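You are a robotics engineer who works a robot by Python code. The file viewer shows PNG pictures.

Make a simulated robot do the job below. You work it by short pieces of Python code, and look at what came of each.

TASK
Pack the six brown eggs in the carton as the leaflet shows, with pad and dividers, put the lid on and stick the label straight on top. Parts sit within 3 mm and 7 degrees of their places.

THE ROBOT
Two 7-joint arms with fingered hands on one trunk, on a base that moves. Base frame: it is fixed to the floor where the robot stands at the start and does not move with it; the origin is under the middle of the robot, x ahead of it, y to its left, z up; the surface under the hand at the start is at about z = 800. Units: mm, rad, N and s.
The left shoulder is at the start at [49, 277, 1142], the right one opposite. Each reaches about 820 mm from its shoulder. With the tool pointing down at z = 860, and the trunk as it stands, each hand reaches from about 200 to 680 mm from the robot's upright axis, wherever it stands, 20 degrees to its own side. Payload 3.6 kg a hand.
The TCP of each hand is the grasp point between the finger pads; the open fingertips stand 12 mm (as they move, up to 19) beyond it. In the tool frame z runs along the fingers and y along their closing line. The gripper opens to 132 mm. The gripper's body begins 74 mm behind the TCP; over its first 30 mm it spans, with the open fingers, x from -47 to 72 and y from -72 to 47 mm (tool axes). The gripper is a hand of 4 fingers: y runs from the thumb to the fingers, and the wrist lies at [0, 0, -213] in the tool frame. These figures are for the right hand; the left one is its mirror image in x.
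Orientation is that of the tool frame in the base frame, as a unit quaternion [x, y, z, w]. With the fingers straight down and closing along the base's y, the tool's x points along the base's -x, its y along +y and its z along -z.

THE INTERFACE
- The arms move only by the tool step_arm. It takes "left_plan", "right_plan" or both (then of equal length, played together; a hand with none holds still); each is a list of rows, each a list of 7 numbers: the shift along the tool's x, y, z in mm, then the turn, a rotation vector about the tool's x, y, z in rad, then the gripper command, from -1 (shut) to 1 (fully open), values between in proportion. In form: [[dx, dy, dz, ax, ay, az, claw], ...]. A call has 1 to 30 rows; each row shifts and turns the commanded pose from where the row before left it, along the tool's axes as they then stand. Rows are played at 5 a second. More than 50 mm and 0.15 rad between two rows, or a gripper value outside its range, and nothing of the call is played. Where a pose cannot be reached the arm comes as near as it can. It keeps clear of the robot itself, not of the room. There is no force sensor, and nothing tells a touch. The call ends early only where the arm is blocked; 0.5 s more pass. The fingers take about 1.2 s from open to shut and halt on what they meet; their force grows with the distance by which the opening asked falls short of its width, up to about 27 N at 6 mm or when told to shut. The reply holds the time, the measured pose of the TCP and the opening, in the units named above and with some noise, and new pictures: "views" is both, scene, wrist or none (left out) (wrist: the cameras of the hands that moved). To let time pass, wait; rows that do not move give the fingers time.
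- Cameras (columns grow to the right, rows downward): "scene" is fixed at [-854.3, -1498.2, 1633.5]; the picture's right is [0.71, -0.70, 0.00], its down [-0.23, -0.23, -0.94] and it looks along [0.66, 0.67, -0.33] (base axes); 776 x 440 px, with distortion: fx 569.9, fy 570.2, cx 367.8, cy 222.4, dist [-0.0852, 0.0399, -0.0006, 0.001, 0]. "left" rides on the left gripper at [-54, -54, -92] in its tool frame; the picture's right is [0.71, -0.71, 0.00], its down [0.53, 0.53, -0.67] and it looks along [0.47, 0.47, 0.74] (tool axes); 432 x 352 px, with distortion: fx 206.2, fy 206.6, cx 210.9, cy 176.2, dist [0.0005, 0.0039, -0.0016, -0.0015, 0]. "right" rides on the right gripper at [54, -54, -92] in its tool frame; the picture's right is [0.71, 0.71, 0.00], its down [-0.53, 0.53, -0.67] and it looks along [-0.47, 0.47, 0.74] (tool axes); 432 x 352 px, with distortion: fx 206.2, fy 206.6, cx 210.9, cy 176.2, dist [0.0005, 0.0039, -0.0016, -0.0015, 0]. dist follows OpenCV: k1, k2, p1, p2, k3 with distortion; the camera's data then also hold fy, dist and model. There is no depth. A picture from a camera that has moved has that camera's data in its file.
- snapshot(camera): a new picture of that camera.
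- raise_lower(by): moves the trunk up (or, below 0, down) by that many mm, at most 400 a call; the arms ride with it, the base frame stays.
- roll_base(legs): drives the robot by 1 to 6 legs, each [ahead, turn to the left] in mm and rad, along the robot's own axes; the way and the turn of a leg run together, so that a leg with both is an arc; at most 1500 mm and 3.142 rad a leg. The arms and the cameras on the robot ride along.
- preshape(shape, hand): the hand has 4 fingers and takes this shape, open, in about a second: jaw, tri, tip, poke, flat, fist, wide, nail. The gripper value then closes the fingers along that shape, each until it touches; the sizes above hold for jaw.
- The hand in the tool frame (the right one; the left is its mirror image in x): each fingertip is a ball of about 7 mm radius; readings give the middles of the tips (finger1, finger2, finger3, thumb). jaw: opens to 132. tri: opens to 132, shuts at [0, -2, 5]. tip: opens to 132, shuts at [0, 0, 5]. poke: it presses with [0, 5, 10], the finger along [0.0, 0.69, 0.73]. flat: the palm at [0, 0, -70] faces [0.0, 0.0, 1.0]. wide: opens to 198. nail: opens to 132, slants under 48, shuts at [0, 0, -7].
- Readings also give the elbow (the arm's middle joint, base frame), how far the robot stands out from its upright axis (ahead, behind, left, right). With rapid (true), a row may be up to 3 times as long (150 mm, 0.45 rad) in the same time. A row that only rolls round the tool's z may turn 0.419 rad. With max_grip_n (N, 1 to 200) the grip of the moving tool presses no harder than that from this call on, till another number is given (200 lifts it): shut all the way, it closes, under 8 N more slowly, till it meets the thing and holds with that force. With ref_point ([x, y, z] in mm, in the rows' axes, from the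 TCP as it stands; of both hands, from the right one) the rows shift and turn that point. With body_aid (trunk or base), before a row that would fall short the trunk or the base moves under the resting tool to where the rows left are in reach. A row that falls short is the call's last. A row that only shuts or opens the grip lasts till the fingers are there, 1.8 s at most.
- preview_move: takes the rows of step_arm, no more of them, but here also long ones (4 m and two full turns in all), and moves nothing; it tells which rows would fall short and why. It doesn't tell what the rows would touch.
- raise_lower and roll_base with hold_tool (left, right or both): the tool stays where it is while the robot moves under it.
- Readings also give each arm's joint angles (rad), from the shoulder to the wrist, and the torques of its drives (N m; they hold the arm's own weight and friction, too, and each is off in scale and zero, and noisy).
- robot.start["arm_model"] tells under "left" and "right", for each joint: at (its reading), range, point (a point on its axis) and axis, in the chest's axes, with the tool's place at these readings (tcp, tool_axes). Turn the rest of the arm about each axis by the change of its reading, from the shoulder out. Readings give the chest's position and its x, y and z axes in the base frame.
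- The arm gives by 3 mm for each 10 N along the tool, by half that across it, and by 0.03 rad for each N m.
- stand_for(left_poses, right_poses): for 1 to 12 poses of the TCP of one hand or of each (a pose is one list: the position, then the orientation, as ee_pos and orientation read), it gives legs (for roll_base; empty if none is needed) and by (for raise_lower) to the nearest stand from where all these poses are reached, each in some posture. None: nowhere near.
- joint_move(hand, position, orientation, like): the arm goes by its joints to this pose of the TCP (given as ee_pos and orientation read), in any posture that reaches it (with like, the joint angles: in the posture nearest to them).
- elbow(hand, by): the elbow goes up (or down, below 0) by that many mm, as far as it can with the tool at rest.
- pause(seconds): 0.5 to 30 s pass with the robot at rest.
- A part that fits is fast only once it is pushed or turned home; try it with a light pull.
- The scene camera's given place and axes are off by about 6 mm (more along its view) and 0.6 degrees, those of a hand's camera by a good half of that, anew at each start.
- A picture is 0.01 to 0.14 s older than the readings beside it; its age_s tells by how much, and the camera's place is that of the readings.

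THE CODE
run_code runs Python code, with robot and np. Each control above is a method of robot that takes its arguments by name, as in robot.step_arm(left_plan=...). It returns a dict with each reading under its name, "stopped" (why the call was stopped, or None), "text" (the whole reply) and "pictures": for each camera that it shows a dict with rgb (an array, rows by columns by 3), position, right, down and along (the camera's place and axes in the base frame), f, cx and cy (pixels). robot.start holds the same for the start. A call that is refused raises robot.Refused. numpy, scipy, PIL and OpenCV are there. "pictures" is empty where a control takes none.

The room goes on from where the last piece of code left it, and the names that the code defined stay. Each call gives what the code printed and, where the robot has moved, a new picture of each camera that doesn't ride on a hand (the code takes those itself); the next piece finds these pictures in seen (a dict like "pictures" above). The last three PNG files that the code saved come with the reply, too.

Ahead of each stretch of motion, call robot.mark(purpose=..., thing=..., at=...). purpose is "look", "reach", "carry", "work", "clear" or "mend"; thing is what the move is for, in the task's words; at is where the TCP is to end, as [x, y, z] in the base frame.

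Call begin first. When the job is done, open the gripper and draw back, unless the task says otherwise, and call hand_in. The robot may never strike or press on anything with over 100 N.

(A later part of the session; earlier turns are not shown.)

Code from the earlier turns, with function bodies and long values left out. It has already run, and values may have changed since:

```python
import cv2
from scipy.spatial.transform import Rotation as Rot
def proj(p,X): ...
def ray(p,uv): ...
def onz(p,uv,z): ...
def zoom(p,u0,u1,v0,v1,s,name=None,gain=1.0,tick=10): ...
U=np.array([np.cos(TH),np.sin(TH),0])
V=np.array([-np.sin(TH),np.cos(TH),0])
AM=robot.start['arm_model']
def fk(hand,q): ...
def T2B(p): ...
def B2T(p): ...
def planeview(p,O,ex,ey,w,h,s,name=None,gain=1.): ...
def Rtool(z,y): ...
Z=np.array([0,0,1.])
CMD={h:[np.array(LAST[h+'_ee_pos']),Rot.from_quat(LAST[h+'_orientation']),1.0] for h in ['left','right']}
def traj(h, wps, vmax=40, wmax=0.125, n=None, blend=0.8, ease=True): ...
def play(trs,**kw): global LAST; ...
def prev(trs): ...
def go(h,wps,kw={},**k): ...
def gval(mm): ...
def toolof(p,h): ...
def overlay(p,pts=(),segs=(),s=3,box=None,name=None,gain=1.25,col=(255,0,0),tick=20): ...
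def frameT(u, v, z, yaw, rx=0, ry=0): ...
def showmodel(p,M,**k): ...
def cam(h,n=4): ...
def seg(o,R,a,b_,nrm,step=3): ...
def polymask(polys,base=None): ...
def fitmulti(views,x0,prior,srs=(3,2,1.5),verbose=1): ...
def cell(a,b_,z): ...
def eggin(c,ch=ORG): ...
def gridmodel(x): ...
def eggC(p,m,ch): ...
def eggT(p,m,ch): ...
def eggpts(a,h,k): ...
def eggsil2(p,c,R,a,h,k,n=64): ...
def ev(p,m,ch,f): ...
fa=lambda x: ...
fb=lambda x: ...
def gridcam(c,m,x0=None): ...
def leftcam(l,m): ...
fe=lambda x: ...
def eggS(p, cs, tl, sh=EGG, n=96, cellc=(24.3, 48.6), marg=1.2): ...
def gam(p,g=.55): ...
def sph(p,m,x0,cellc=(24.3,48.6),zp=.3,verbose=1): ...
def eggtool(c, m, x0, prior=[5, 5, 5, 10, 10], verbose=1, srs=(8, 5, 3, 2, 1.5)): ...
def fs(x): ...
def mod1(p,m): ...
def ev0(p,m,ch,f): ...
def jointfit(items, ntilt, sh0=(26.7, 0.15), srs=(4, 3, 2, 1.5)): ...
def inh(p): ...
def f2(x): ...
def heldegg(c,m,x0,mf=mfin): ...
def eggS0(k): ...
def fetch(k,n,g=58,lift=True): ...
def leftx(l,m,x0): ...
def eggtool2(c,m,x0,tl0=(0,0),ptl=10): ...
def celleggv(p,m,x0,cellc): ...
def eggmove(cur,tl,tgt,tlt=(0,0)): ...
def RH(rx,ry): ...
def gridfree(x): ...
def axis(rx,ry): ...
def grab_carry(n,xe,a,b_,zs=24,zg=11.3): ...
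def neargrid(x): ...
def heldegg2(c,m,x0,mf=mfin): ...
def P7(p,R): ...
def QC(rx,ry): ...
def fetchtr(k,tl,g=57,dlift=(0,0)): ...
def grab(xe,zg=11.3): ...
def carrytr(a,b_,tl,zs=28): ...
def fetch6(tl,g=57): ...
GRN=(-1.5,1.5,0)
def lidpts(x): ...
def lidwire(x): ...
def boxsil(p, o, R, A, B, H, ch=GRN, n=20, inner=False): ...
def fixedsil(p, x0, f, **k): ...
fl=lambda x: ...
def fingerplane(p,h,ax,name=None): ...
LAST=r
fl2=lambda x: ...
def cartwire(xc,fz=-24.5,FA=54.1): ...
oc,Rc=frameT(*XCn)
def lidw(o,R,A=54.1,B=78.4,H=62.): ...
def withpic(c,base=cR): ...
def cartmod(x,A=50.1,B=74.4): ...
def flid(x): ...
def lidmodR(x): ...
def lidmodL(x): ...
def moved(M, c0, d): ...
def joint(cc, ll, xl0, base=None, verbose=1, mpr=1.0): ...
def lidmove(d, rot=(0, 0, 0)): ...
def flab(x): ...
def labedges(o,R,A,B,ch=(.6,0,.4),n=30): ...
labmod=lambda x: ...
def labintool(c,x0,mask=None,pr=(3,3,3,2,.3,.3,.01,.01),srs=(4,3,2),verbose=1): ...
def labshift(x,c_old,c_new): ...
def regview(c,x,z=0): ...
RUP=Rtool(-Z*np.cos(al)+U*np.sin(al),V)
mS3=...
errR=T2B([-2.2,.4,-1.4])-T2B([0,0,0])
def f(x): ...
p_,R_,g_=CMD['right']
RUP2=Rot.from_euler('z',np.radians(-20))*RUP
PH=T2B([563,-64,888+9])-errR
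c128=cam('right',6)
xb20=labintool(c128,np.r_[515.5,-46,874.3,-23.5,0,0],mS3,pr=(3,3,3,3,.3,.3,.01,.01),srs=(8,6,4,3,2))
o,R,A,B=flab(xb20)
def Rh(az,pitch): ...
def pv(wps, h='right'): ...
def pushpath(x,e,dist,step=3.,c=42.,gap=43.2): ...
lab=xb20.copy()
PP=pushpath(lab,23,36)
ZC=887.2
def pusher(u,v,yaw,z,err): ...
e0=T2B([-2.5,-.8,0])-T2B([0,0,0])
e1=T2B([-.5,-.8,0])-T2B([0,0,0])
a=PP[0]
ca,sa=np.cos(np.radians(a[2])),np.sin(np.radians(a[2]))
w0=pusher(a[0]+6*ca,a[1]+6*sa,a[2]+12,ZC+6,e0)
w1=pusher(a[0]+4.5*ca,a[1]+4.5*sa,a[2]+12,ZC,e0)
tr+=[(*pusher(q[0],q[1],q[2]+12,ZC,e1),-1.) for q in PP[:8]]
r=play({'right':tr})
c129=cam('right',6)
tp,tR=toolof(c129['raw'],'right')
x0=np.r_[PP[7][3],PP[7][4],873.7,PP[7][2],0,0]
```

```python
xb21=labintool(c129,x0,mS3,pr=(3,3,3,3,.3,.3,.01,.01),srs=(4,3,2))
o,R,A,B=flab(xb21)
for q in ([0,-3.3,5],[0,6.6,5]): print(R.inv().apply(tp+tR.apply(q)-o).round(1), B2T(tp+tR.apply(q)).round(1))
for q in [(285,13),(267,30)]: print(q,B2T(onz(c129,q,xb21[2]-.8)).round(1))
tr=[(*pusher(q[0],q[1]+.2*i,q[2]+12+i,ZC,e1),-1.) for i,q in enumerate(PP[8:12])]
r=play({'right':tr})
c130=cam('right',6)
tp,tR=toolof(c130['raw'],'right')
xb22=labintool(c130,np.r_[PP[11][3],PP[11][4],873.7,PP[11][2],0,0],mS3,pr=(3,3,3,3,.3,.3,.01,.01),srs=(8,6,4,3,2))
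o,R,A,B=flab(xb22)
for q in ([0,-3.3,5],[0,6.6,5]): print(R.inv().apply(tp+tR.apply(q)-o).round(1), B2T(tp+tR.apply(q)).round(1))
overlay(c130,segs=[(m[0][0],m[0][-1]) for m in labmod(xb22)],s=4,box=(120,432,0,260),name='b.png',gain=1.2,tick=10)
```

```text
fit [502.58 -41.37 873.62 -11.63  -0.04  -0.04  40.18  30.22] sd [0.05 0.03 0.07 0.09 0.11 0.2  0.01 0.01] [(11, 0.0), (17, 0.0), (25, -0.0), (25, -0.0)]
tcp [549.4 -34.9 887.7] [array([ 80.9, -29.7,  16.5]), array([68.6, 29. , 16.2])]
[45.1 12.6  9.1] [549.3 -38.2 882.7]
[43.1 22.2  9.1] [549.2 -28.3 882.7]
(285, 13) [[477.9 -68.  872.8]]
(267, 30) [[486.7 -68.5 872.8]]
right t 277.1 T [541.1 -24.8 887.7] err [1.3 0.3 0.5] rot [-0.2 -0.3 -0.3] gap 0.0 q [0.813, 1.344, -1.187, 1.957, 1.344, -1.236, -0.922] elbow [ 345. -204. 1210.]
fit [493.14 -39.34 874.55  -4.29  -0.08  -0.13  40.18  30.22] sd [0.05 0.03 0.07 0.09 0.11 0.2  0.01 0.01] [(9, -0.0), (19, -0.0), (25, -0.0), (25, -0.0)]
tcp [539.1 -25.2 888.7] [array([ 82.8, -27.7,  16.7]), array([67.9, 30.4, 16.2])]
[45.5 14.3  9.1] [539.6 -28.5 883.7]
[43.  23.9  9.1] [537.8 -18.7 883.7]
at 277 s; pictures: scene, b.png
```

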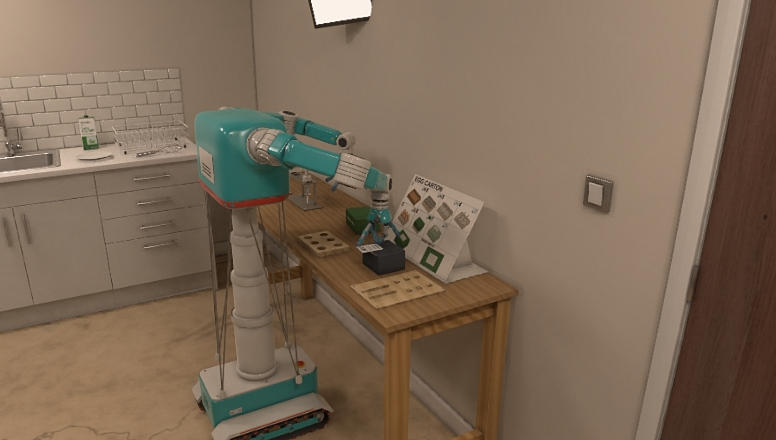

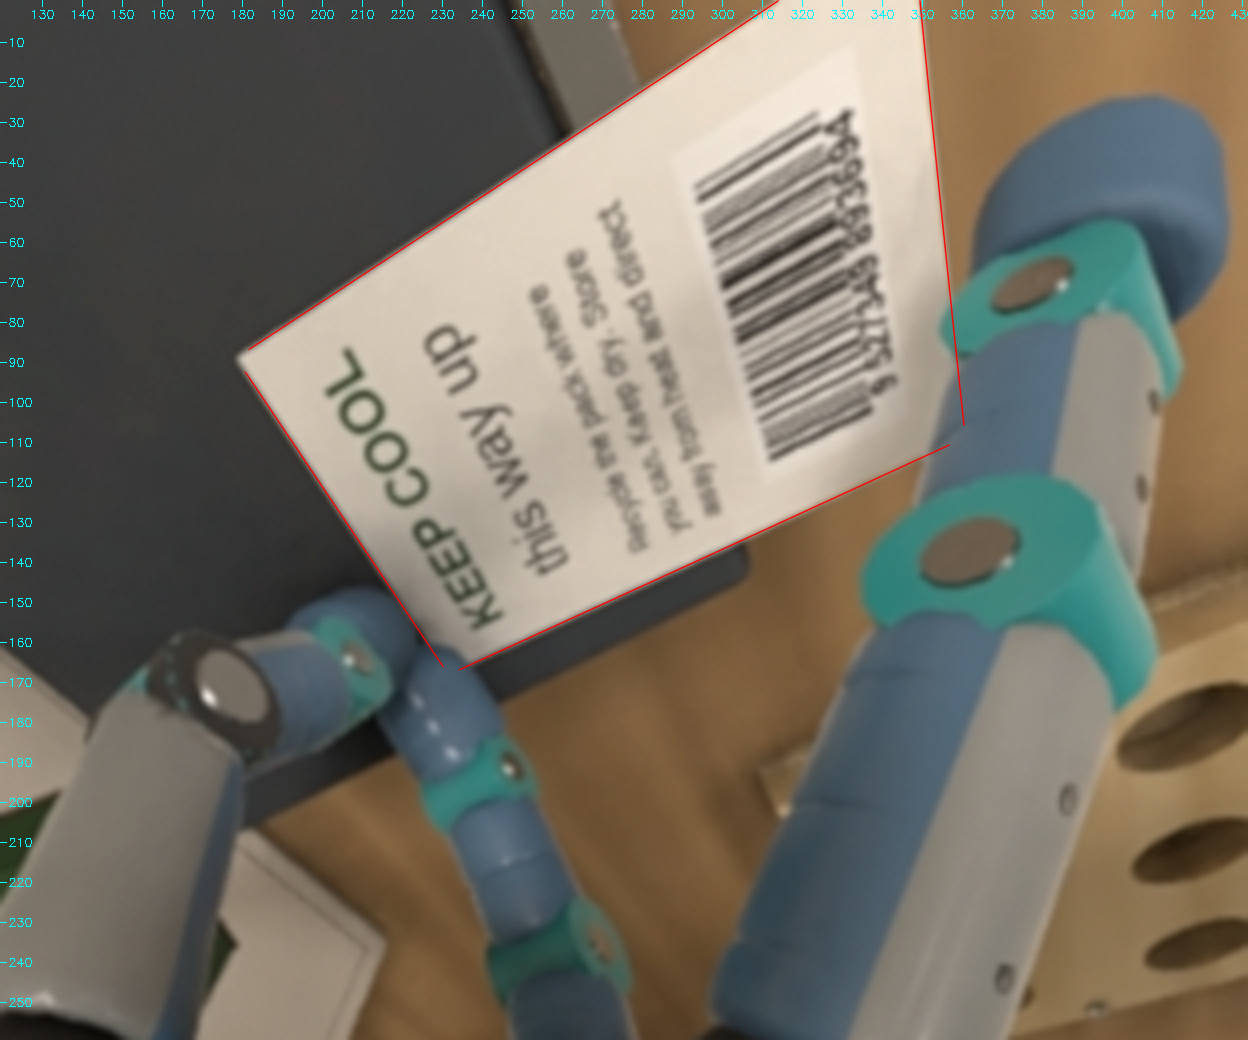

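```python
chp=np.array(LAST['chest position']); chR=np.array(LAST['chest axes']).T
q=np.array(LAST['right_joint angles']); a,b,pts=fk('right',q)
print([B2T(chp+chR@p_).round() for p_ in pts],B2T(chp+chR@a))
SH=chp+chR@pts[1]
q2=q.copy(); q2[3]=2.51; _,_,p2=fk('right',q2); print('min dist',np.linalg.norm(p2[5]-p2[1]))
def wd(p,R): return float(np.linalg.norm(p-213*R.apply([0,0,1])-SH).round())
for u,z,pit,az in ((540,915,92,0),(520,925,75,0),(490,920,50,0),(460,905,30,0),(430,890,15,0),(425,880,8,0),(425,876,5,0),(457,876,5,0),(425,876,5,10),(457,900,5,0),(457,930,15,10),(480,930,20,20)):
    print(u,z,pit,az,wd(T2B([u,-37,z]),Rh(az,pit) if pit<90 else RUP))
```

```text
[array([ 188.,  142., 1241.]), array([ 203.,   76., 1247.]), array([ 238.,  -10., 1239.]), array([ 344., -201., 1210.]), array([ 422., -158., 1172.]), array([ 545.,  -23., 1103.]), array([ 544.,  -23., 1048.])] [539.07949048 -23.94478907 889.94505231]
min dist 242.9309498540551
540 915 92 0 381.0
520 925 75 0 308.0
490 920 50 0 249.0
460 905 30 0 271.0
430 890 15 0 323.0
425 880 8 0 356.0
425 876 5 0 370.0
457 876 5 0 372.0
425 876 5 10 383.0
457 900 5 0 349.0
457 930 15 10 305.0
480 930 20 20 317.0
at 277 s; pictures: none, as the robot has not moved
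```

```python
p_,R_,g_=CMD['right']
zr=R_.apply([0,0,1]); back=R_.apply([-1,0,0]); back[2]=0
AZ=-3.
RK=Rh(AZ,2); zk=RK.apply([0,0,1])
# pinch point 12 mm in from the near edge
olab=T2B([492.,-39.2,874.]); dl=U*np.cos(np.radians(AZ))+V*np.sin(np.radians(AZ))
PK=olab-28*dl-5*zk
tr0=[(p_+1.5*back+1.5*Z,R_,-1.),(p_+2.5*back+6*Z,R_,-1.)]
CMD0=list(CMD['right']); CMD['right']=list(tr0[-1])
g36=gval(36)
wps=[(T2B([543,-28,908]),Rh(-72,90),None,10),(T2B([543,-40,928]),Rh(-18,80),None),(T2B([535,-48,934]),Rh(2,52),-.8),(T2B([498,-46,934]),Rh(2,26),g36),(T2B([448,-41,918]),Rh(-1,11),g36),(PK-42*zk+12*Z,Rh(AZ,4),g36,22),(PK-36*zk+1.5*Z,RK,g36,10)]
tr=tr0+traj('right',wps,vmax=30,wmax=.135)
CMD['right']=CMD0
print([wd(t[0],t[1]) for t in tr])
prev({'right':tr})
print(pv([(t[0],t[1]) for t in tr[1::3]]+[(PK,RK),(PK+40*Z,Rh(AZ,8)),(T2B([560,120,950]),Rh(40,20)),(cell(0,-30,90),Rh(78.8,25)),(cell(0,-30,64),Rh(78.8,25))]))
```

```text
[388.0, 387.0, 385.0, 379.0, 374.0, 369.0, 364.0, 359.0, 353.0, 348.0, 343.0, 333.0, 315.0, 300.0, 288.0, 279.0, 271.0, 265.0, 268.0, 276.0, 292.0, 314.0, 336.0, 357.0, 371.0, 376.0]
26 every row is in reach
right fingertips at the last pose, as now bent (base frame): [[361.0, -234.0, 875.0], [399.0, -152.0, 868.0], [421.0, -64.0, 875.0], [400.0, -152.0, 878.0]]
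every row is in reach
right fingertips at the last pose, as now bent (base frame): [[803.0, 70.0, 892.0], [726.0, 116.0, 882.0], [644.0, 154.0, 892.0], [728.0, 120.0, 891.0]]
at 277 s; pictures: scene
```

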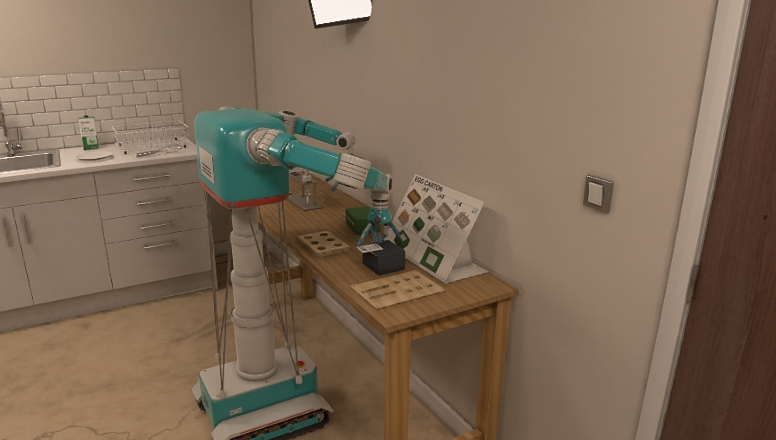

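```python
CMD0=list(CMD['right']); CMD['right']=list(tr0[-1])
wps=[(T2B([543,-28,908]),Rh(-72,90),None,10),(T2B([543,-40,930]),Rh(-18,80),None),(T2B([533,-48,938]),Rh(2,52),-.8),(T2B([490,-46,940]),Rh(2,26),g36),(T2B([428,-41,922]),Rh(-1,11),g36),(PK-44*zk+12*Z,Rh(AZ,4),g36,22),(PK-34*zk+1.5*Z,RK,g36,10)]
tr=tr0+traj('right',wps,vmax=30,wmax=.135)
CMD['right']=CMD0
def clear_lab(tr):
    out=[]
    for p,R,g in tr:
        h=(g+1)*33+7; d=[]
        for q in ([0,h,5],[0,h+14,-16],[0,h+22,-40],[0,-h,5],[90,0,-4],[-90,0,-4]):
            w=B2T(p+R.apply(q)); c=np.clip(w,[450,-118,873],[592,-3,874.5]); d.append(np.linalg.norm(w-c)-9.5)
        out.append(round(min(d)))
    return out
print(clear_lab(tr),min(wd(t[0],t[1]) for t in tr))
robot.mark(purpose='reach',thing='label',at=[float(v) for v in PK])
r=play({'right':tr},max_grip_n=5)
print(r['right_fingertips'])
c131=cam('right',6)
tp,tR=toolof(c131['raw'],'right'); print(B2T(tp))
overlay(c131,segs=[(m[0][0],m[0][-1]) for m in labmod(xb22)],s=2.5,name='b.png',gain=1.2)
```

```text
[0, 4, 7, 15, 21, 24, 27, 29, 32, 35, 38, 40, 41, 41, 42, 41, 40, 37, 33, 24, 20, 17, 18, 21, 20, 20] 259.0
right t 282.5 T [422.5 -33.3 874.3] err [-2.7  2.4 -2.6] rot [ 0.2  0.2 -0.1] gap 37.0 q [-0.134, 1.199, -1.318, 2.016, -1.518, -1.429, -0.81] elbow [ 166. -209. 1100.]
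[[95.7, 0.1, -8.7], [0.3, 24.7, 4.6], [-95.8, -0.4, -10.1], [0.0, -24.9, 4.6]]
[422.61752551 -33.78014858 875.3778772 ]
at 283 s; pictures: scene, b.png
```

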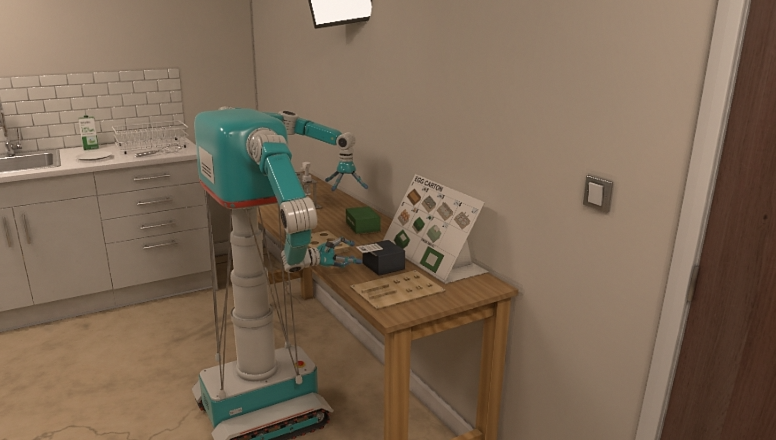

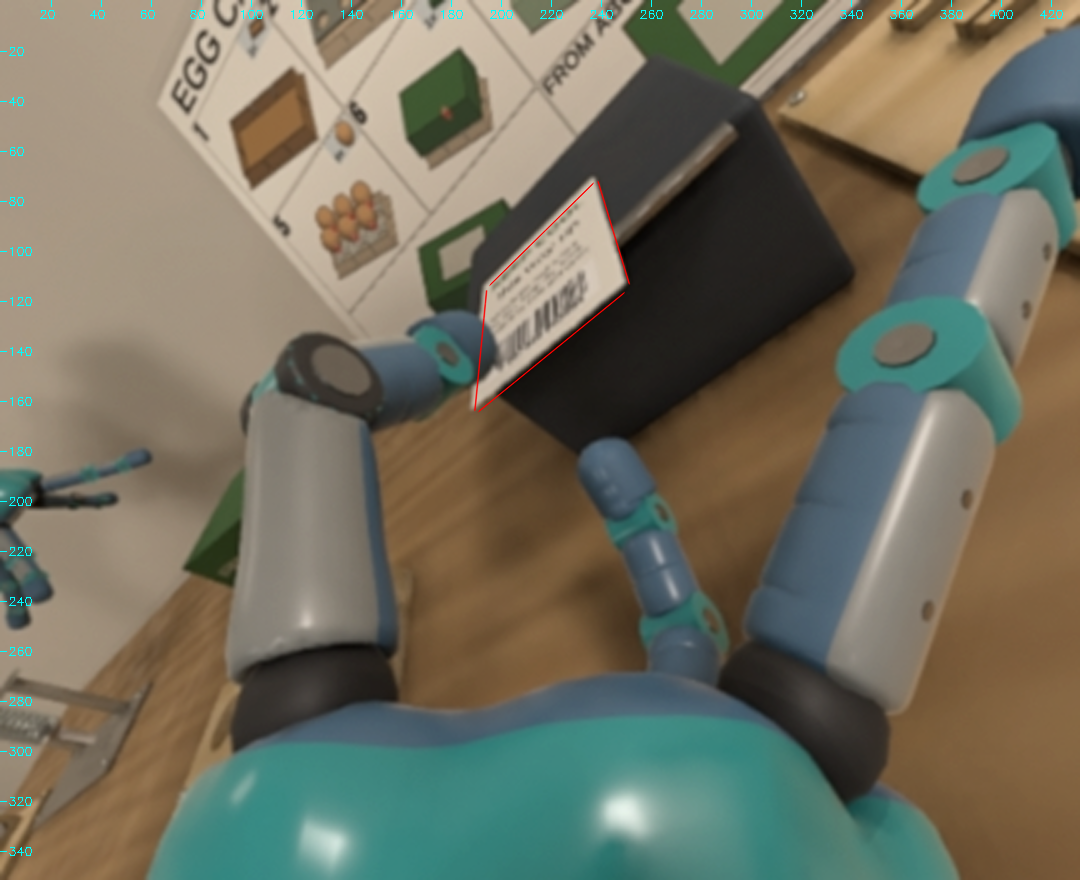

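```python
mH=polymask([[(160,122),(198,120),(200,150),(186,158),(150,175),(100,170)]])
xb23=labintool(c131,xb22,mH,pr=(3,3,3,1,.1,.1,.01,.01),srs=(4,3,2))
o,R,A,B=flab(xb23)
d=tR.inv().apply(o+R.apply([-28,0,-.3])-tp); print('pinch point in tool',d.round(1))
pn=CMD['right'][0]+RK.apply(d-[0,.5,5])
r=go('right',[(pn,RK,None)],vmax=9)
c132=cam('right',6)
tp,tR=toolof(c132['raw'],'right'); print(r['right_fingertips'])
xb24=labintool(c132,xb23,mH,pr=(3,3,3,1,.1,.1,.01,.01),srs=(6,4,3,2))
o,R,A,B=flab(xb24)
d=tR.inv().apply(o+R.apply([-28,0,-.3])-tp); print('pinch point in tool',d.round(1))
overlay(c132,pts=[tp+tR.apply(q) for q in r['right_fingertips']],segs=[(m[0][0],m[0][-1]) for m in labmod(xb24)],s=6,box=(130,310,50,220),name='b.png',gain=1.2)
```

```text
fit [492.51 -39.41 876.57  -4.1   -0.09  -0.22  40.18  30.22] sd [0.43 0.08 0.18 0.11 0.08 0.07 0.01 0.01] [(30, -0.0), (30, -0.0), (30, -0.0), (7, 0.1)]
tcp [422.6 -33.8 875.4] [array([31.4, -2.7, 40.5]), array([-28.6,  -2.5,  41.6])]
pinch point in tool [ 1.4 -2.4 42. ]
right t 284.0 T [460.6 -37.1 876.4] err [-1.5  2.  -2. ] rot [ 0.2  0.2 -0.1] gap 37.0 q [-0.075, 1.203, -1.274, 2.004, -1.445, -1.361, -0.812] elbow [ 181. -208. 1101.]
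[[95.7, 0.1, -8.7], [0.3, 24.7, 4.6], [-95.8, -0.4, -10.1], [0.0, -24.9, 4.6]]
fit [492.84 -38.29 877.14  -4.14  -0.06  -0.25  40.18  30.22] sd [0.19 0.06 0.11 0.09 0.08 0.06 0.01 0.01] [(30, -0.0), (25, -0.0), (30, -0.0), (18, 0.0)]
tcp [458.9 -36.9 878. ] [array([29. ,  0.8,  4.5]), array([-30.9,   0.9,   5.6])]
pinch point in tool [-0.9  1.1  6. ]
at 284 s; pictures: scene, b.png
```

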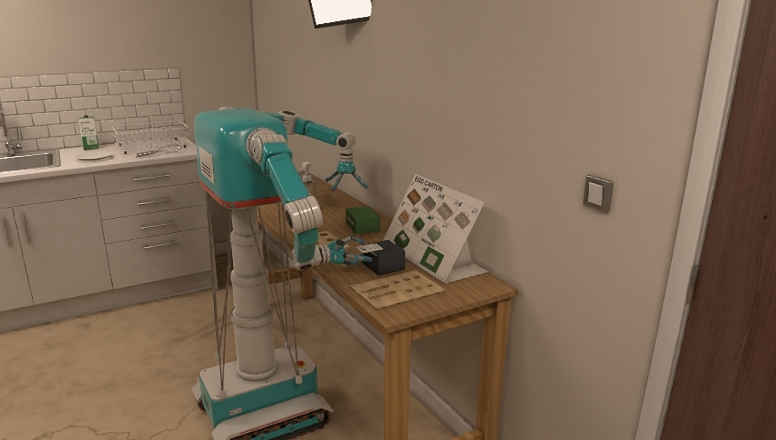

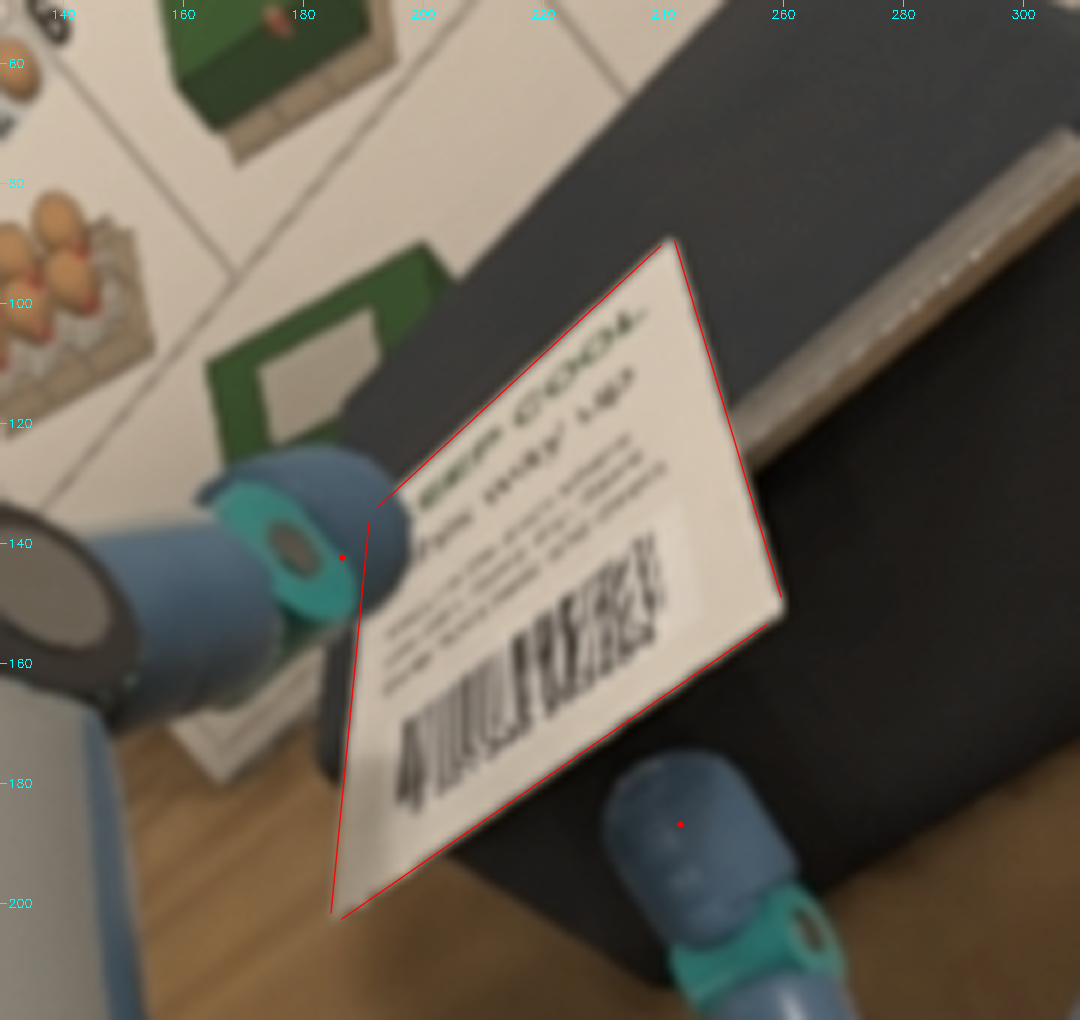

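```python
p_,R_,g_=CMD['right']
r=play({'right':[(p_,R_,-1.)]},max_grip_n=4)
print(r['right_fingertips'])
c133=cam('right',6)
tp,tR=toolof(c133['raw'],'right')
overlay(c133,pts=[tp+tR.apply(q) for q in r['right_fingertips']],segs=[(m[0][0],m[0][-1]) for m in labmod(xb24)],s=6,box=(130,310,50,220),name='b.png',gain=1.2,tick=10)
```

```text
right t 286.1 T [460.4 -37.1 876.4] err [-1.7  1.9 -2. ] rot [ 0.1  0.2 -0. ] gap 0.1 q [-0.075, 1.203, -1.274, 2.004, -1.445, -1.361, -0.812] elbow [ 181. -208. 1101.]
[[94.3, 0.5, -7.3], [-0.1, 7.2, 5.1], [-94.7, 0.3, -7.9], [-0.4, -2.8, 6.0]]
at 286 s; pictures: scene, b.png
```

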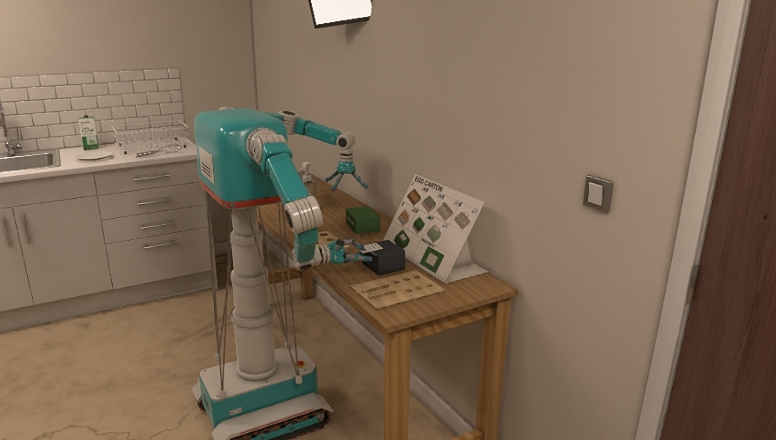

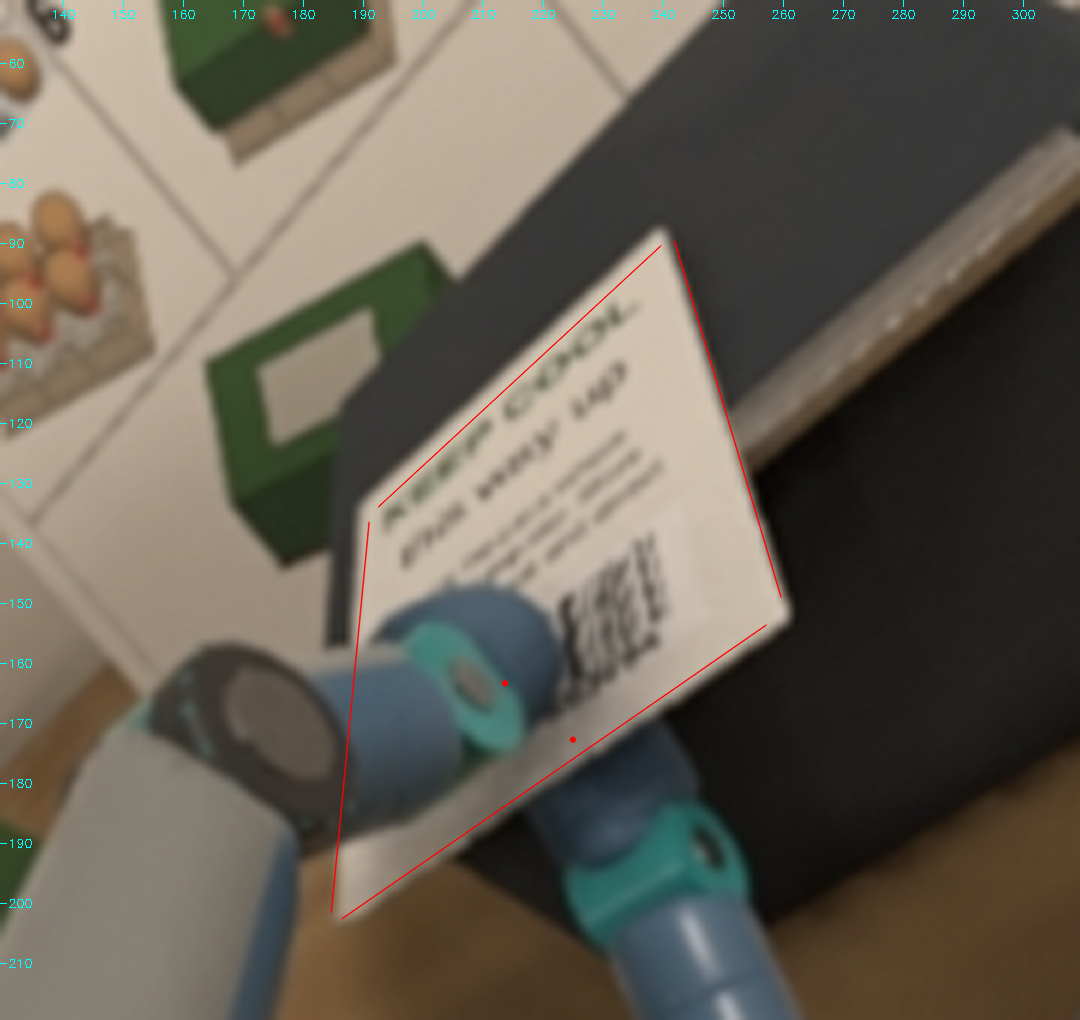

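```python
mF=polymask([[(148,165),(165,153),(188,154),(200,145),(215,144),(226,155),(226,170),(212,182),(195,192),(178,196),(165,230),(100,230)]])
xb25=labintool(c133,xb24,mF,pr=(3,3,3,2,3,3,.01,.01),srs=(4,3,2))
robot.mark(purpose='carry',thing='label',at=[float(v) for v in cell(0,-28,64)])
p_,R_,g_=CMD['right']
r=go('right',[(p_+[0,0,16],None,None)],vmax=5)
print(r['right_fingertips'])
c134=cam('right',6)
xb26=labintool(c134,labshift(xb25,c133,c134),mF,pr=(3,3,3,2,3,3,.01,.01),srs=(5,4,3,2))
overlay(c134,segs=[(m[0][0],m[0][-1]) for m in labmod(xb26)],s=6,box=(130,310,50,220),name='b.png',gain=1.2,tick=10)
```

```text
fit [492.8  -38.25 877.71  -4.18   0.13  -2.47  40.18  30.22] sd [0.29 0.08 0.16 0.08 0.11 0.09 0.01 0.01] [(30, 0.0), (30, -0.0), (30, 0.0), (13, 0.0)]
tcp [458.8 -36.9 878.1] [array([28.9,  1.5,  4.6]), array([-31. ,   1.4,   5.7])]
right t 287.5 T [459.6 -38.3 890.9] err [-2.5  0.8 -3.5] rot [ 0.1  0.2 -0. ] gap 0.1 q [-0.063, 1.251, -1.286, 2.072, -1.424, -1.377, -0.836] elbow [ 184. -214. 1113.]
[[83.3, 0.1, 0.3], [-0.2, 6.4, 6.4], [-84.6, 0.2, -0.1], [-0.4, -2.8, 6.0]]
fit [492.92 -39.54 892.51  -4.01   0.22  -2.    40.18  30.22] sd [0.28 0.08 0.16 0.09 0.11 0.09 0.01 0.01] [(30, 0.0), (30, -0.0), (30, 0.0), (13, -0.0)]
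tcp [458.4 -38.4 893.9] [array([28.9,  2.2,  5. ]), array([-31.1,   2.1,   6.3])]
at 288 s; pictures: scene, b.png
```

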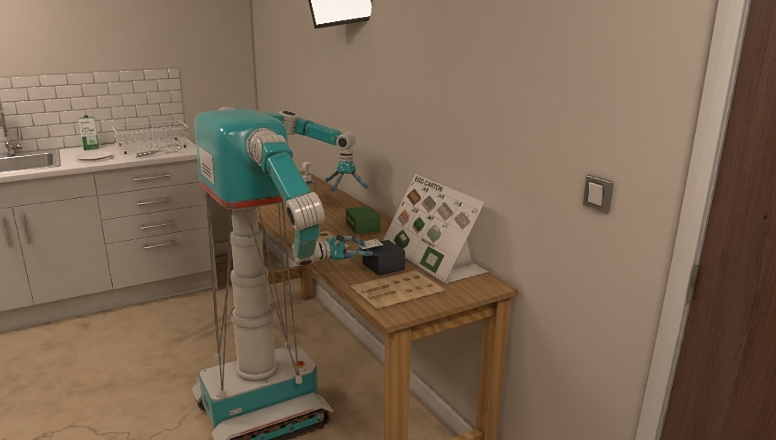

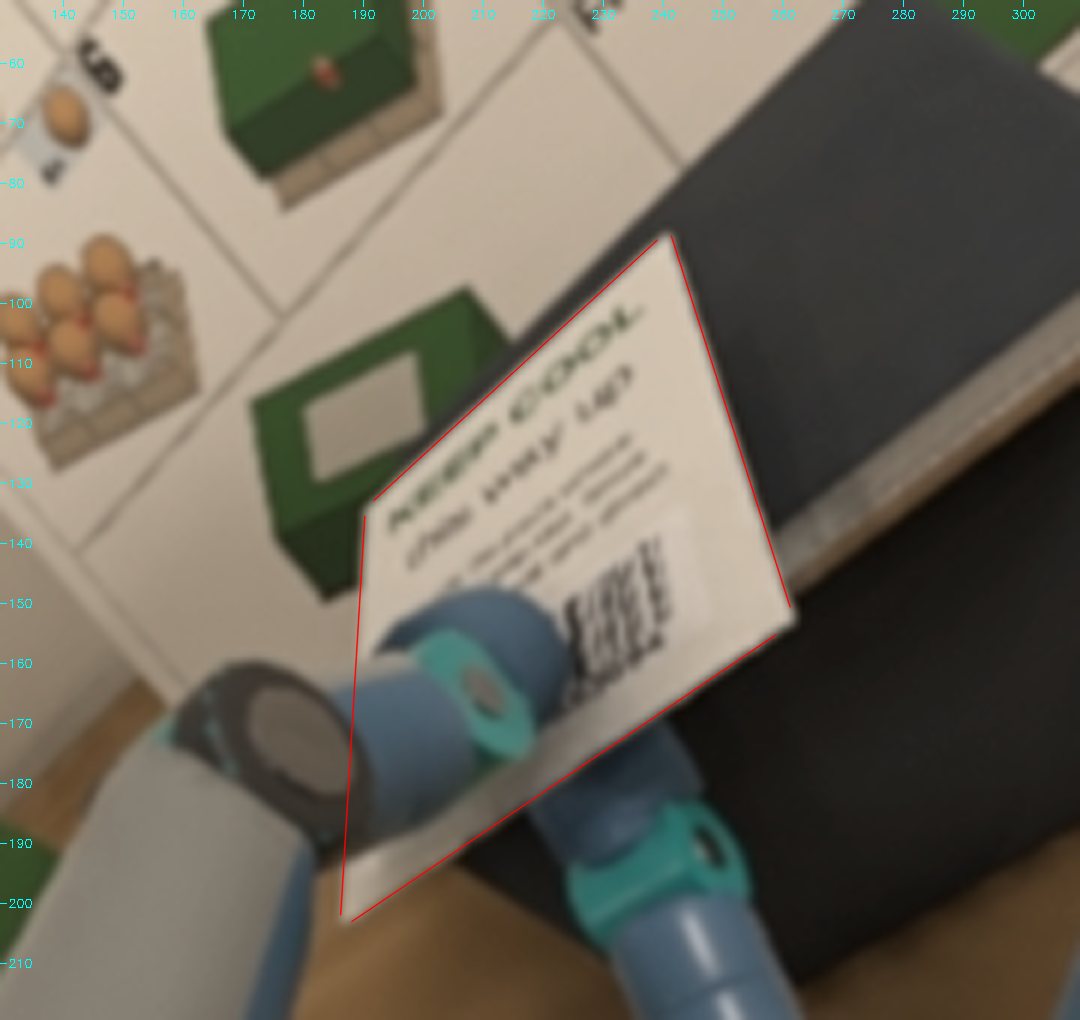

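```python
tp,tR=toolof(c134['raw'],'right')
def onx(c,uv,x):
    t_,R_=toolof(c['raw'],'right'); C=R_.inv().apply(c['position']-t_); d=R_.inv().apply(ray(c,uv)[0]); return C+d*(x-C[0])/d[0]
zoom(c134,190,310,150,280,8,'a.png',1.3,10)
for x in (7.,9.): print('DIP f2',onx(c134,(247.5,191.5),x).round(1),'thumb DIP',onx(c134,(209.5,165),x).round(1),'thumb PIP',onx(c134,(179.5,172.5),x).round(1))
o,R,A,B=flab(xb26); oH=tR.inv().apply(o-tp); RH=tR.inv()*R
print(oH.round(1),RH.as_matrix().round(3))
```

```text
DIP f2 [ 7.  18.4 -8.4] thumb DIP [  7.  -13.6 -11.5] thumb PIP [  7.  -30.4 -31.1]
DIP f2 [  9.   15.1 -12. ] thumb DIP [  9.  -15.5 -15. ] thumb PIP [  9.  -31.6 -33.7]
[-0.5  0.  34.6] [[ 0.021 -1.     0.   ]
 [-0.074 -0.002 -0.997]
 [ 0.997  0.021 -0.074]]
at 288 s; pictures: a.png
```

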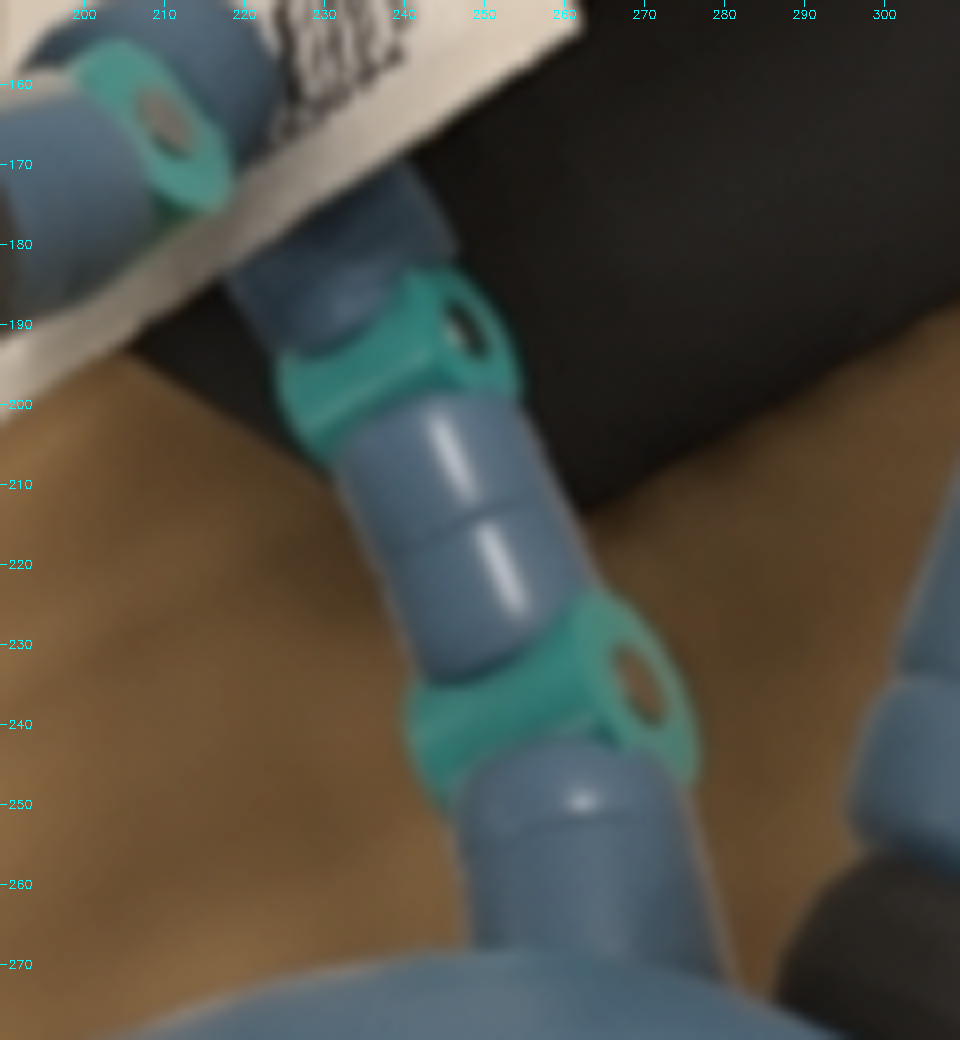

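```python
print('PIP f2',onx(c134,(269.5,235.5),8.5).round(1))
def labtarget(a,b,z,yaw,pit):
    # far edge's middle at (a,b,z) in the carton frame
    Rl=Rc*Rot.from_euler('z',np.radians(90+yaw))*Rot.from_euler('y',np.radians(pit))
    o=cell(a,b,z)-Rl.apply([40,0,0]); Rt=Rl*RH.inv(); return o-Rt.apply(oH),Rt
PF,RF=labtarget(-.3,39.,37.,0,23)
print(B2T(PF),RF.apply([0,0,1])@Z)
for q in ([0,7,6],[0,18.5,-11],[0,35,-34],[0,47,-90],[84,0,0],[-84,0,0],[54,-54,-92],[0,0,-213]): print(q,Rc.inv().apply(PF+RF.apply(q)-cell(0,0,37)).round(1),B2T(PF+RF.apply(q)).round())
errR=T2B([-2.,1.,-2.5])-T2B([0,0,0])
p_,R_,g_=CMD['right']
wps=[(T2B([465,-25,922]),Rh(0,6),None,14),(T2B([530,100,945]),Rh(32,15),None),(T2B([620,250,935]),Rh(65,23),None),(PF-errR+[0,0,22],RF,None,24),(PF-errR+[0,0,12],RF,None,8)]
tr=traj('right',wps,vmax=30,wmax=.1)
print(min(wd(t[0],t[1]) for t in tr)); prev({'right':tr})
```

```text
PIP f2 [  8.5  30.1 -33.6]
[665.78764359 313.81893824 896.19752108] -0.4575670874450219
[0, 7, 6] [  0.8 -26.4  22.5] [666. 316. 887.]
[0, 18.5, -11] [  1.2 -46.8  20.1] [663. 296. 885.]
[0, 35, -34] [  1.7 -74.8  15.9] [658. 268. 881.]
[0, 47, -90] [   2.9 -130.1   30.9] [648. 214. 896.]
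[84, 0, 0] [ 84.9 -26.9  30.8] [748. 299. 896.]
[-84, 0, 0] [-83.  -30.2  32.2] [583. 329. 897.]
[54, -54, -92] [ 56.8 -84.5 121.2] [710. 248. 986.]
[0, 0, -213] [   5.4 -217.9  129. ] [633. 127. 994.]
301.0
21 every row is in reach
right fingertips at the last pose, as now bent (base frame): [[803.0, 78.0, 909.0], [729.0, 117.0, 900.0], [652.0, 153.0, 910.0], [731.0, 120.0, 910.0]]
at 288 s; pictures: scene
```

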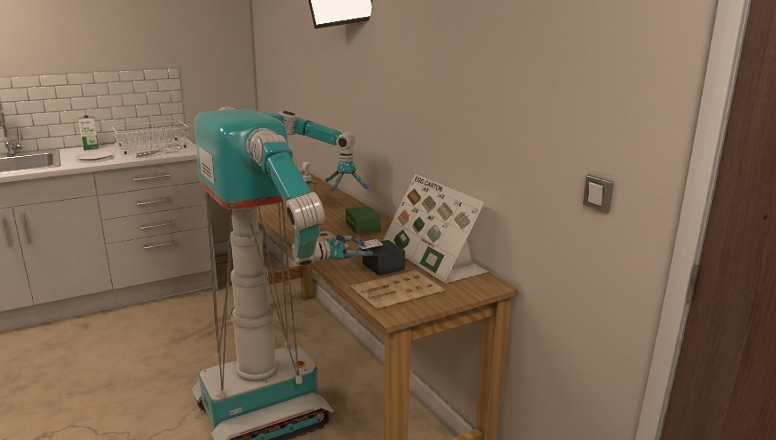

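```python
robot.mark(purpose='carry',thing='label',at=[float(v) for v in PF])
r=play({'right':tr})
print(r['right_fingertips'])
c135=cam('right',6); l135=cam('left',6)
x0=labshift(xb26,c134,c135)
ol_,Rl_=cell(-.5,-.4,-24.2),Rc
S=lidw(ol_,Rl_,53.3,77.6,61.2)+[(m[0][0],m[0][-1]) for m in labmod(np.r_[x0,40.18,30.22])]
overlay(c135,segs=S,s=3,name='b.png',gain=1.2)
overlay(l135,segs=S,s=7,box=(160,310,160,300),name='a.png',gain=1.2)
```

```text
right t 292.0 T [667.7 312.2 908.7] err [-0.1 -0.6 -2. ] rot [ 0.2  0.1 -0.1] gap 0.1 q [0.89, 0.703, -1.215, 1.405, -0.876, 0.508, -1.311] elbow [ 442.  -67. 1104.]
[[83.3, 0.1, 0.3], [-0.2, 6.4, 6.4], [-84.6, 0.2, -0.1], [-0.4, -2.8, 6.0]]
at 292 s; pictures: scene, b.png, a.png
```

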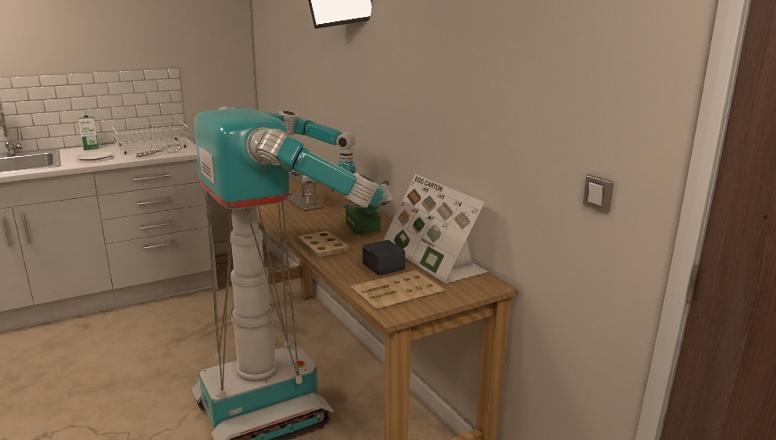

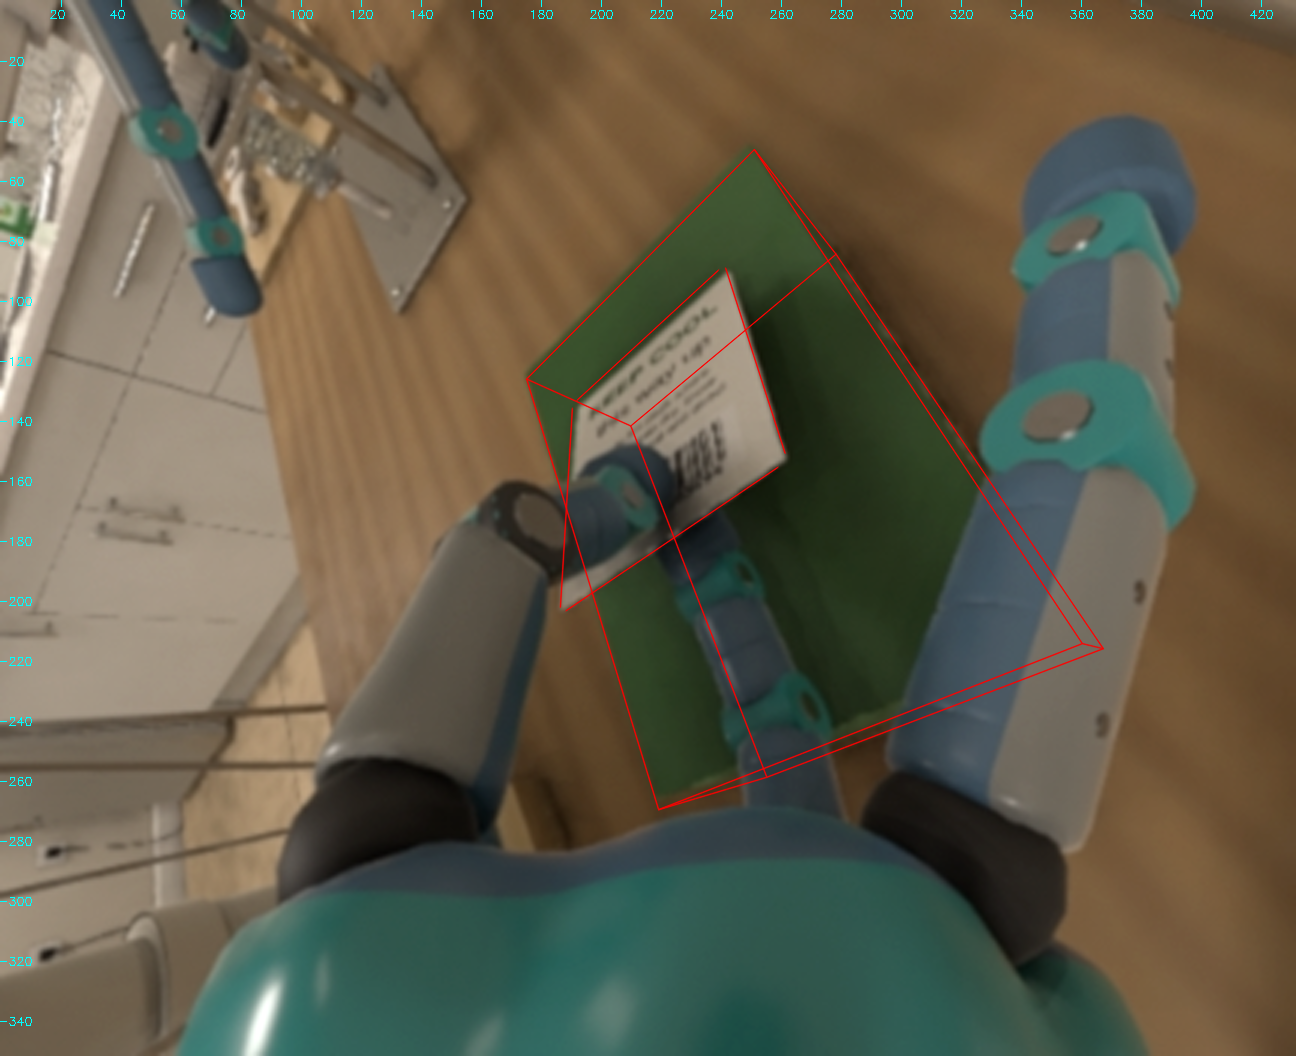

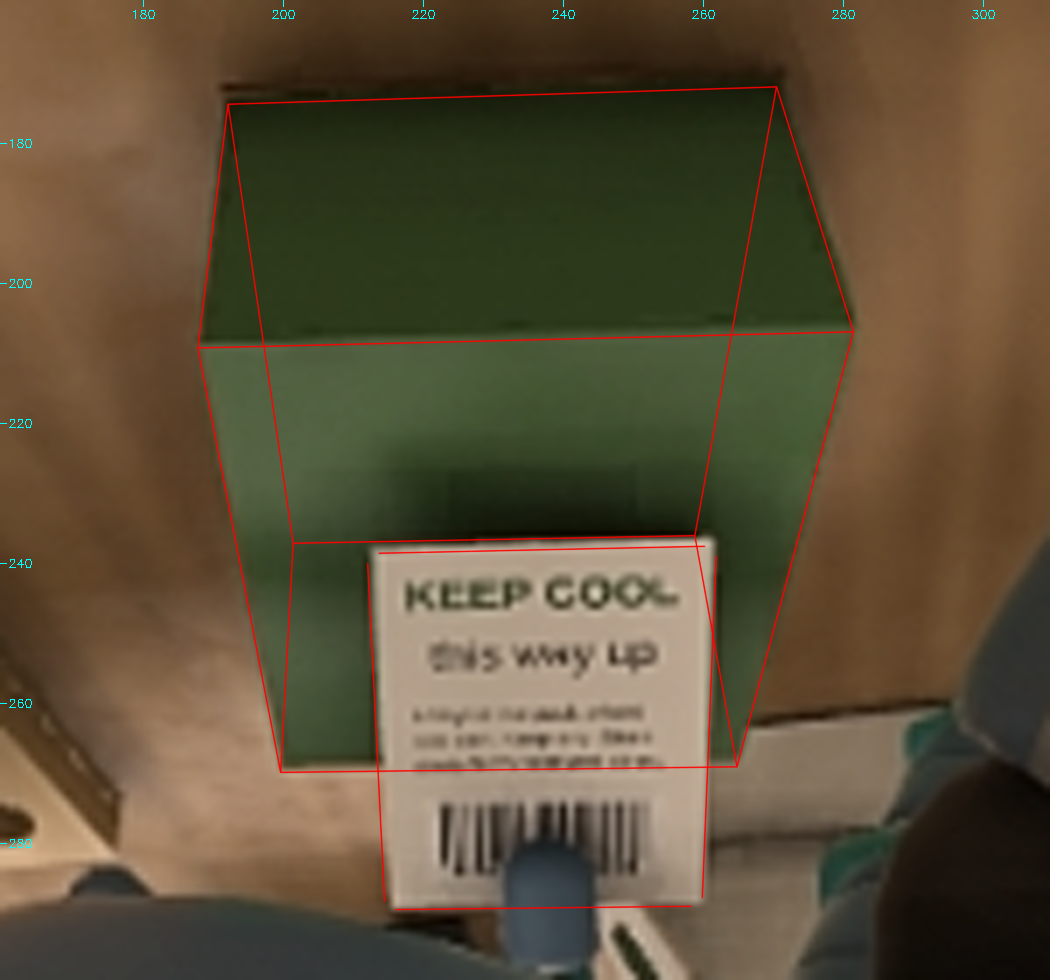

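```python
LA,LB,LH=53.3,77.6,61.2
def lidtop(x,vert=False):
    o,R=frameT(*x[:4]); M=[]
    for a,b_,n_ in (((-LA,-LB+2,0),(-LA,LB-2,0),(-1,0,0)),((LA,-LB+2,0),(LA,LB-2,0),(1,0,0)),((-LA+2,-LB,0),(LA-2,-LB,0),(0,-1,0))):
        M.append((*seg(o,R,a,b_,n_,-50),-1,'step',GRN))
    if vert:
        M.append((*seg(o,R,(-LA+2,LB,0),(LA-2,LB,0),(0,1,0),-40),-1,'step',(0,1,0)))
        for s in (-1,1): M.append((*seg(o,R,(s*LA,LB,-2),(s*LA,LB,-45),(s,0,0),-15),-1,'step',GRN))
    else: M.append((*seg(o,R,(-LA+2,LB,0),(LA-2,LB,0),(0,1,0),-40),-1,'step',GRN))
    return M
def labrel(x):
    # x: lid 4, then label far edge a,b,z, yaw, pitch, roll in the lid's frame
    o,R=frameT(*x[:4]); Rl=R*Rot.from_euler('z',np.radians(90+x[7]))*Rot.from_euler('yx',np.radians([x[8],x[9]]))
    return o+R.apply(x[4:7])-Rl.apply([40,0,0]),Rl
def quad(c,P,grow=2):
    m=polymask([proj(c,P).round()]); return cv2.dilate(m,np.ones((2*grow+1,)*2,np.uint8))
mHand=polymask([[(143,178),(163,156),(188,156),(200,145),(215,144),(227,155),(227,170),(212,182),(195,192),(183,198),(168,280),(90,280)],[(335,60),(335,120),(322,140),(322,165),(290,245),(285,275),(432,352),(432,30)]])
mF2=polymask([[(216,178),(240,165),(258,190),(280,230),(285,275),(243,275),(238,235)]])
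def jointlab(cr,cl,x0,mr=None,ml=None,pr=None,verbose=1,mr2=mF2):
    o,Rl=labrel(x0); P=o+Rl.apply([[-40,-30,0],[-40,30,0],[40,30,0],[40,-30,0]])
    mr=mHand if mr is None else mr; ml=np.zeros((352,432),np.uint8) if ml is None else ml
    lab=lambda x:labedges(*labrel(x),40.18,30.22,ch=(.5,0,.5))
    V_=[(cr,mr|mr2|quad(cr,P,3),lambda x:moved(lidtop(x),cr['position'],x[10:16])),(cr,mr,lambda x:moved(lab(x),cr['position'],x[10:16])),
        (cl,ml|quad(cl,P,3),lambda x:moved(lidtop(x,True),cl['position'],x[16:22])),(cl,ml,lambda x:moved(lab(x),cl['position'],x[16:22]))]
    pr=[3,3,3,2,2,2] if pr is None else pr
    x=fitmulti(V_,np.r_[x0[:10],np.zeros(12)],np.r_[1,1,.7,.3,pr,1.5,1.5,1.5,.3,.3,.3,1,1,1,.3,.3,.3],srs=(5,4,3,2),verbose=verbose)
    o,Rl=labrel(x); o0,R0=frameT(*x[:4])
    print('far edge a,b,z',x[4:7].round(2),'yaw pitch roll',x[7:10].round(2),'middle',R0.inv().apply(o-o0).round(2))
    return x,V_
mLf=polymask([[(229,277),(247,277),(247,300),(229,300)]])
xq,V_=jointlab(c135,l135,np.r_[669.9,341.8,864.7,-11.2,1.5,40,12,0,23,0],ml=mLf)
showmodel(c135,V_[0][2](xq)+V_[1][2](xq),s=4,box=(150,380,40,280),name='b.png',gain=1.2)
showmodel(l135,V_[2][2](xq)+V_[3][2](xq),s=7,box=(160,310,160,300),name='a.png',gain=1.2)
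```

```text
fit [670.29 342.47 865.2  -11.26   2.95  35.21  11.95   0.03  24.56   0.45   0.1    1.58   0.79  -0.26  -0.28   0.08   0.52  -0.17   0.67   0.37   0.1    0.06] sd [0.7  0.65 0.54 0.15 0.08 0.1  0.07 0.09 0.08 0.12 0.8  0.67 0.59 0.09 0.08 0.15 0.76 0.67 0.58 0.07 0.09 0.14] [(33, -0.0), (17, -0.8), (10, -0.4), (40, 0.0), (30, 0.1), (30, -0.0), (30, 0.0), (12, 0.1), (50, -0.1), (50, -0.0), (8, 0.1), (40, 0.0), (15, -0.0), (15, -0.1), (14, -0.0), (30, 0.0), (30, 0.1), (30, 0.3)]
far edge a,b,z [ 2.95 35.21 11.95] yaw pitch roll [ 0.03 24.56  0.45] middle [ 3.1  -1.17 28.58]
at 292 s; pictures: b.png, a.png
```

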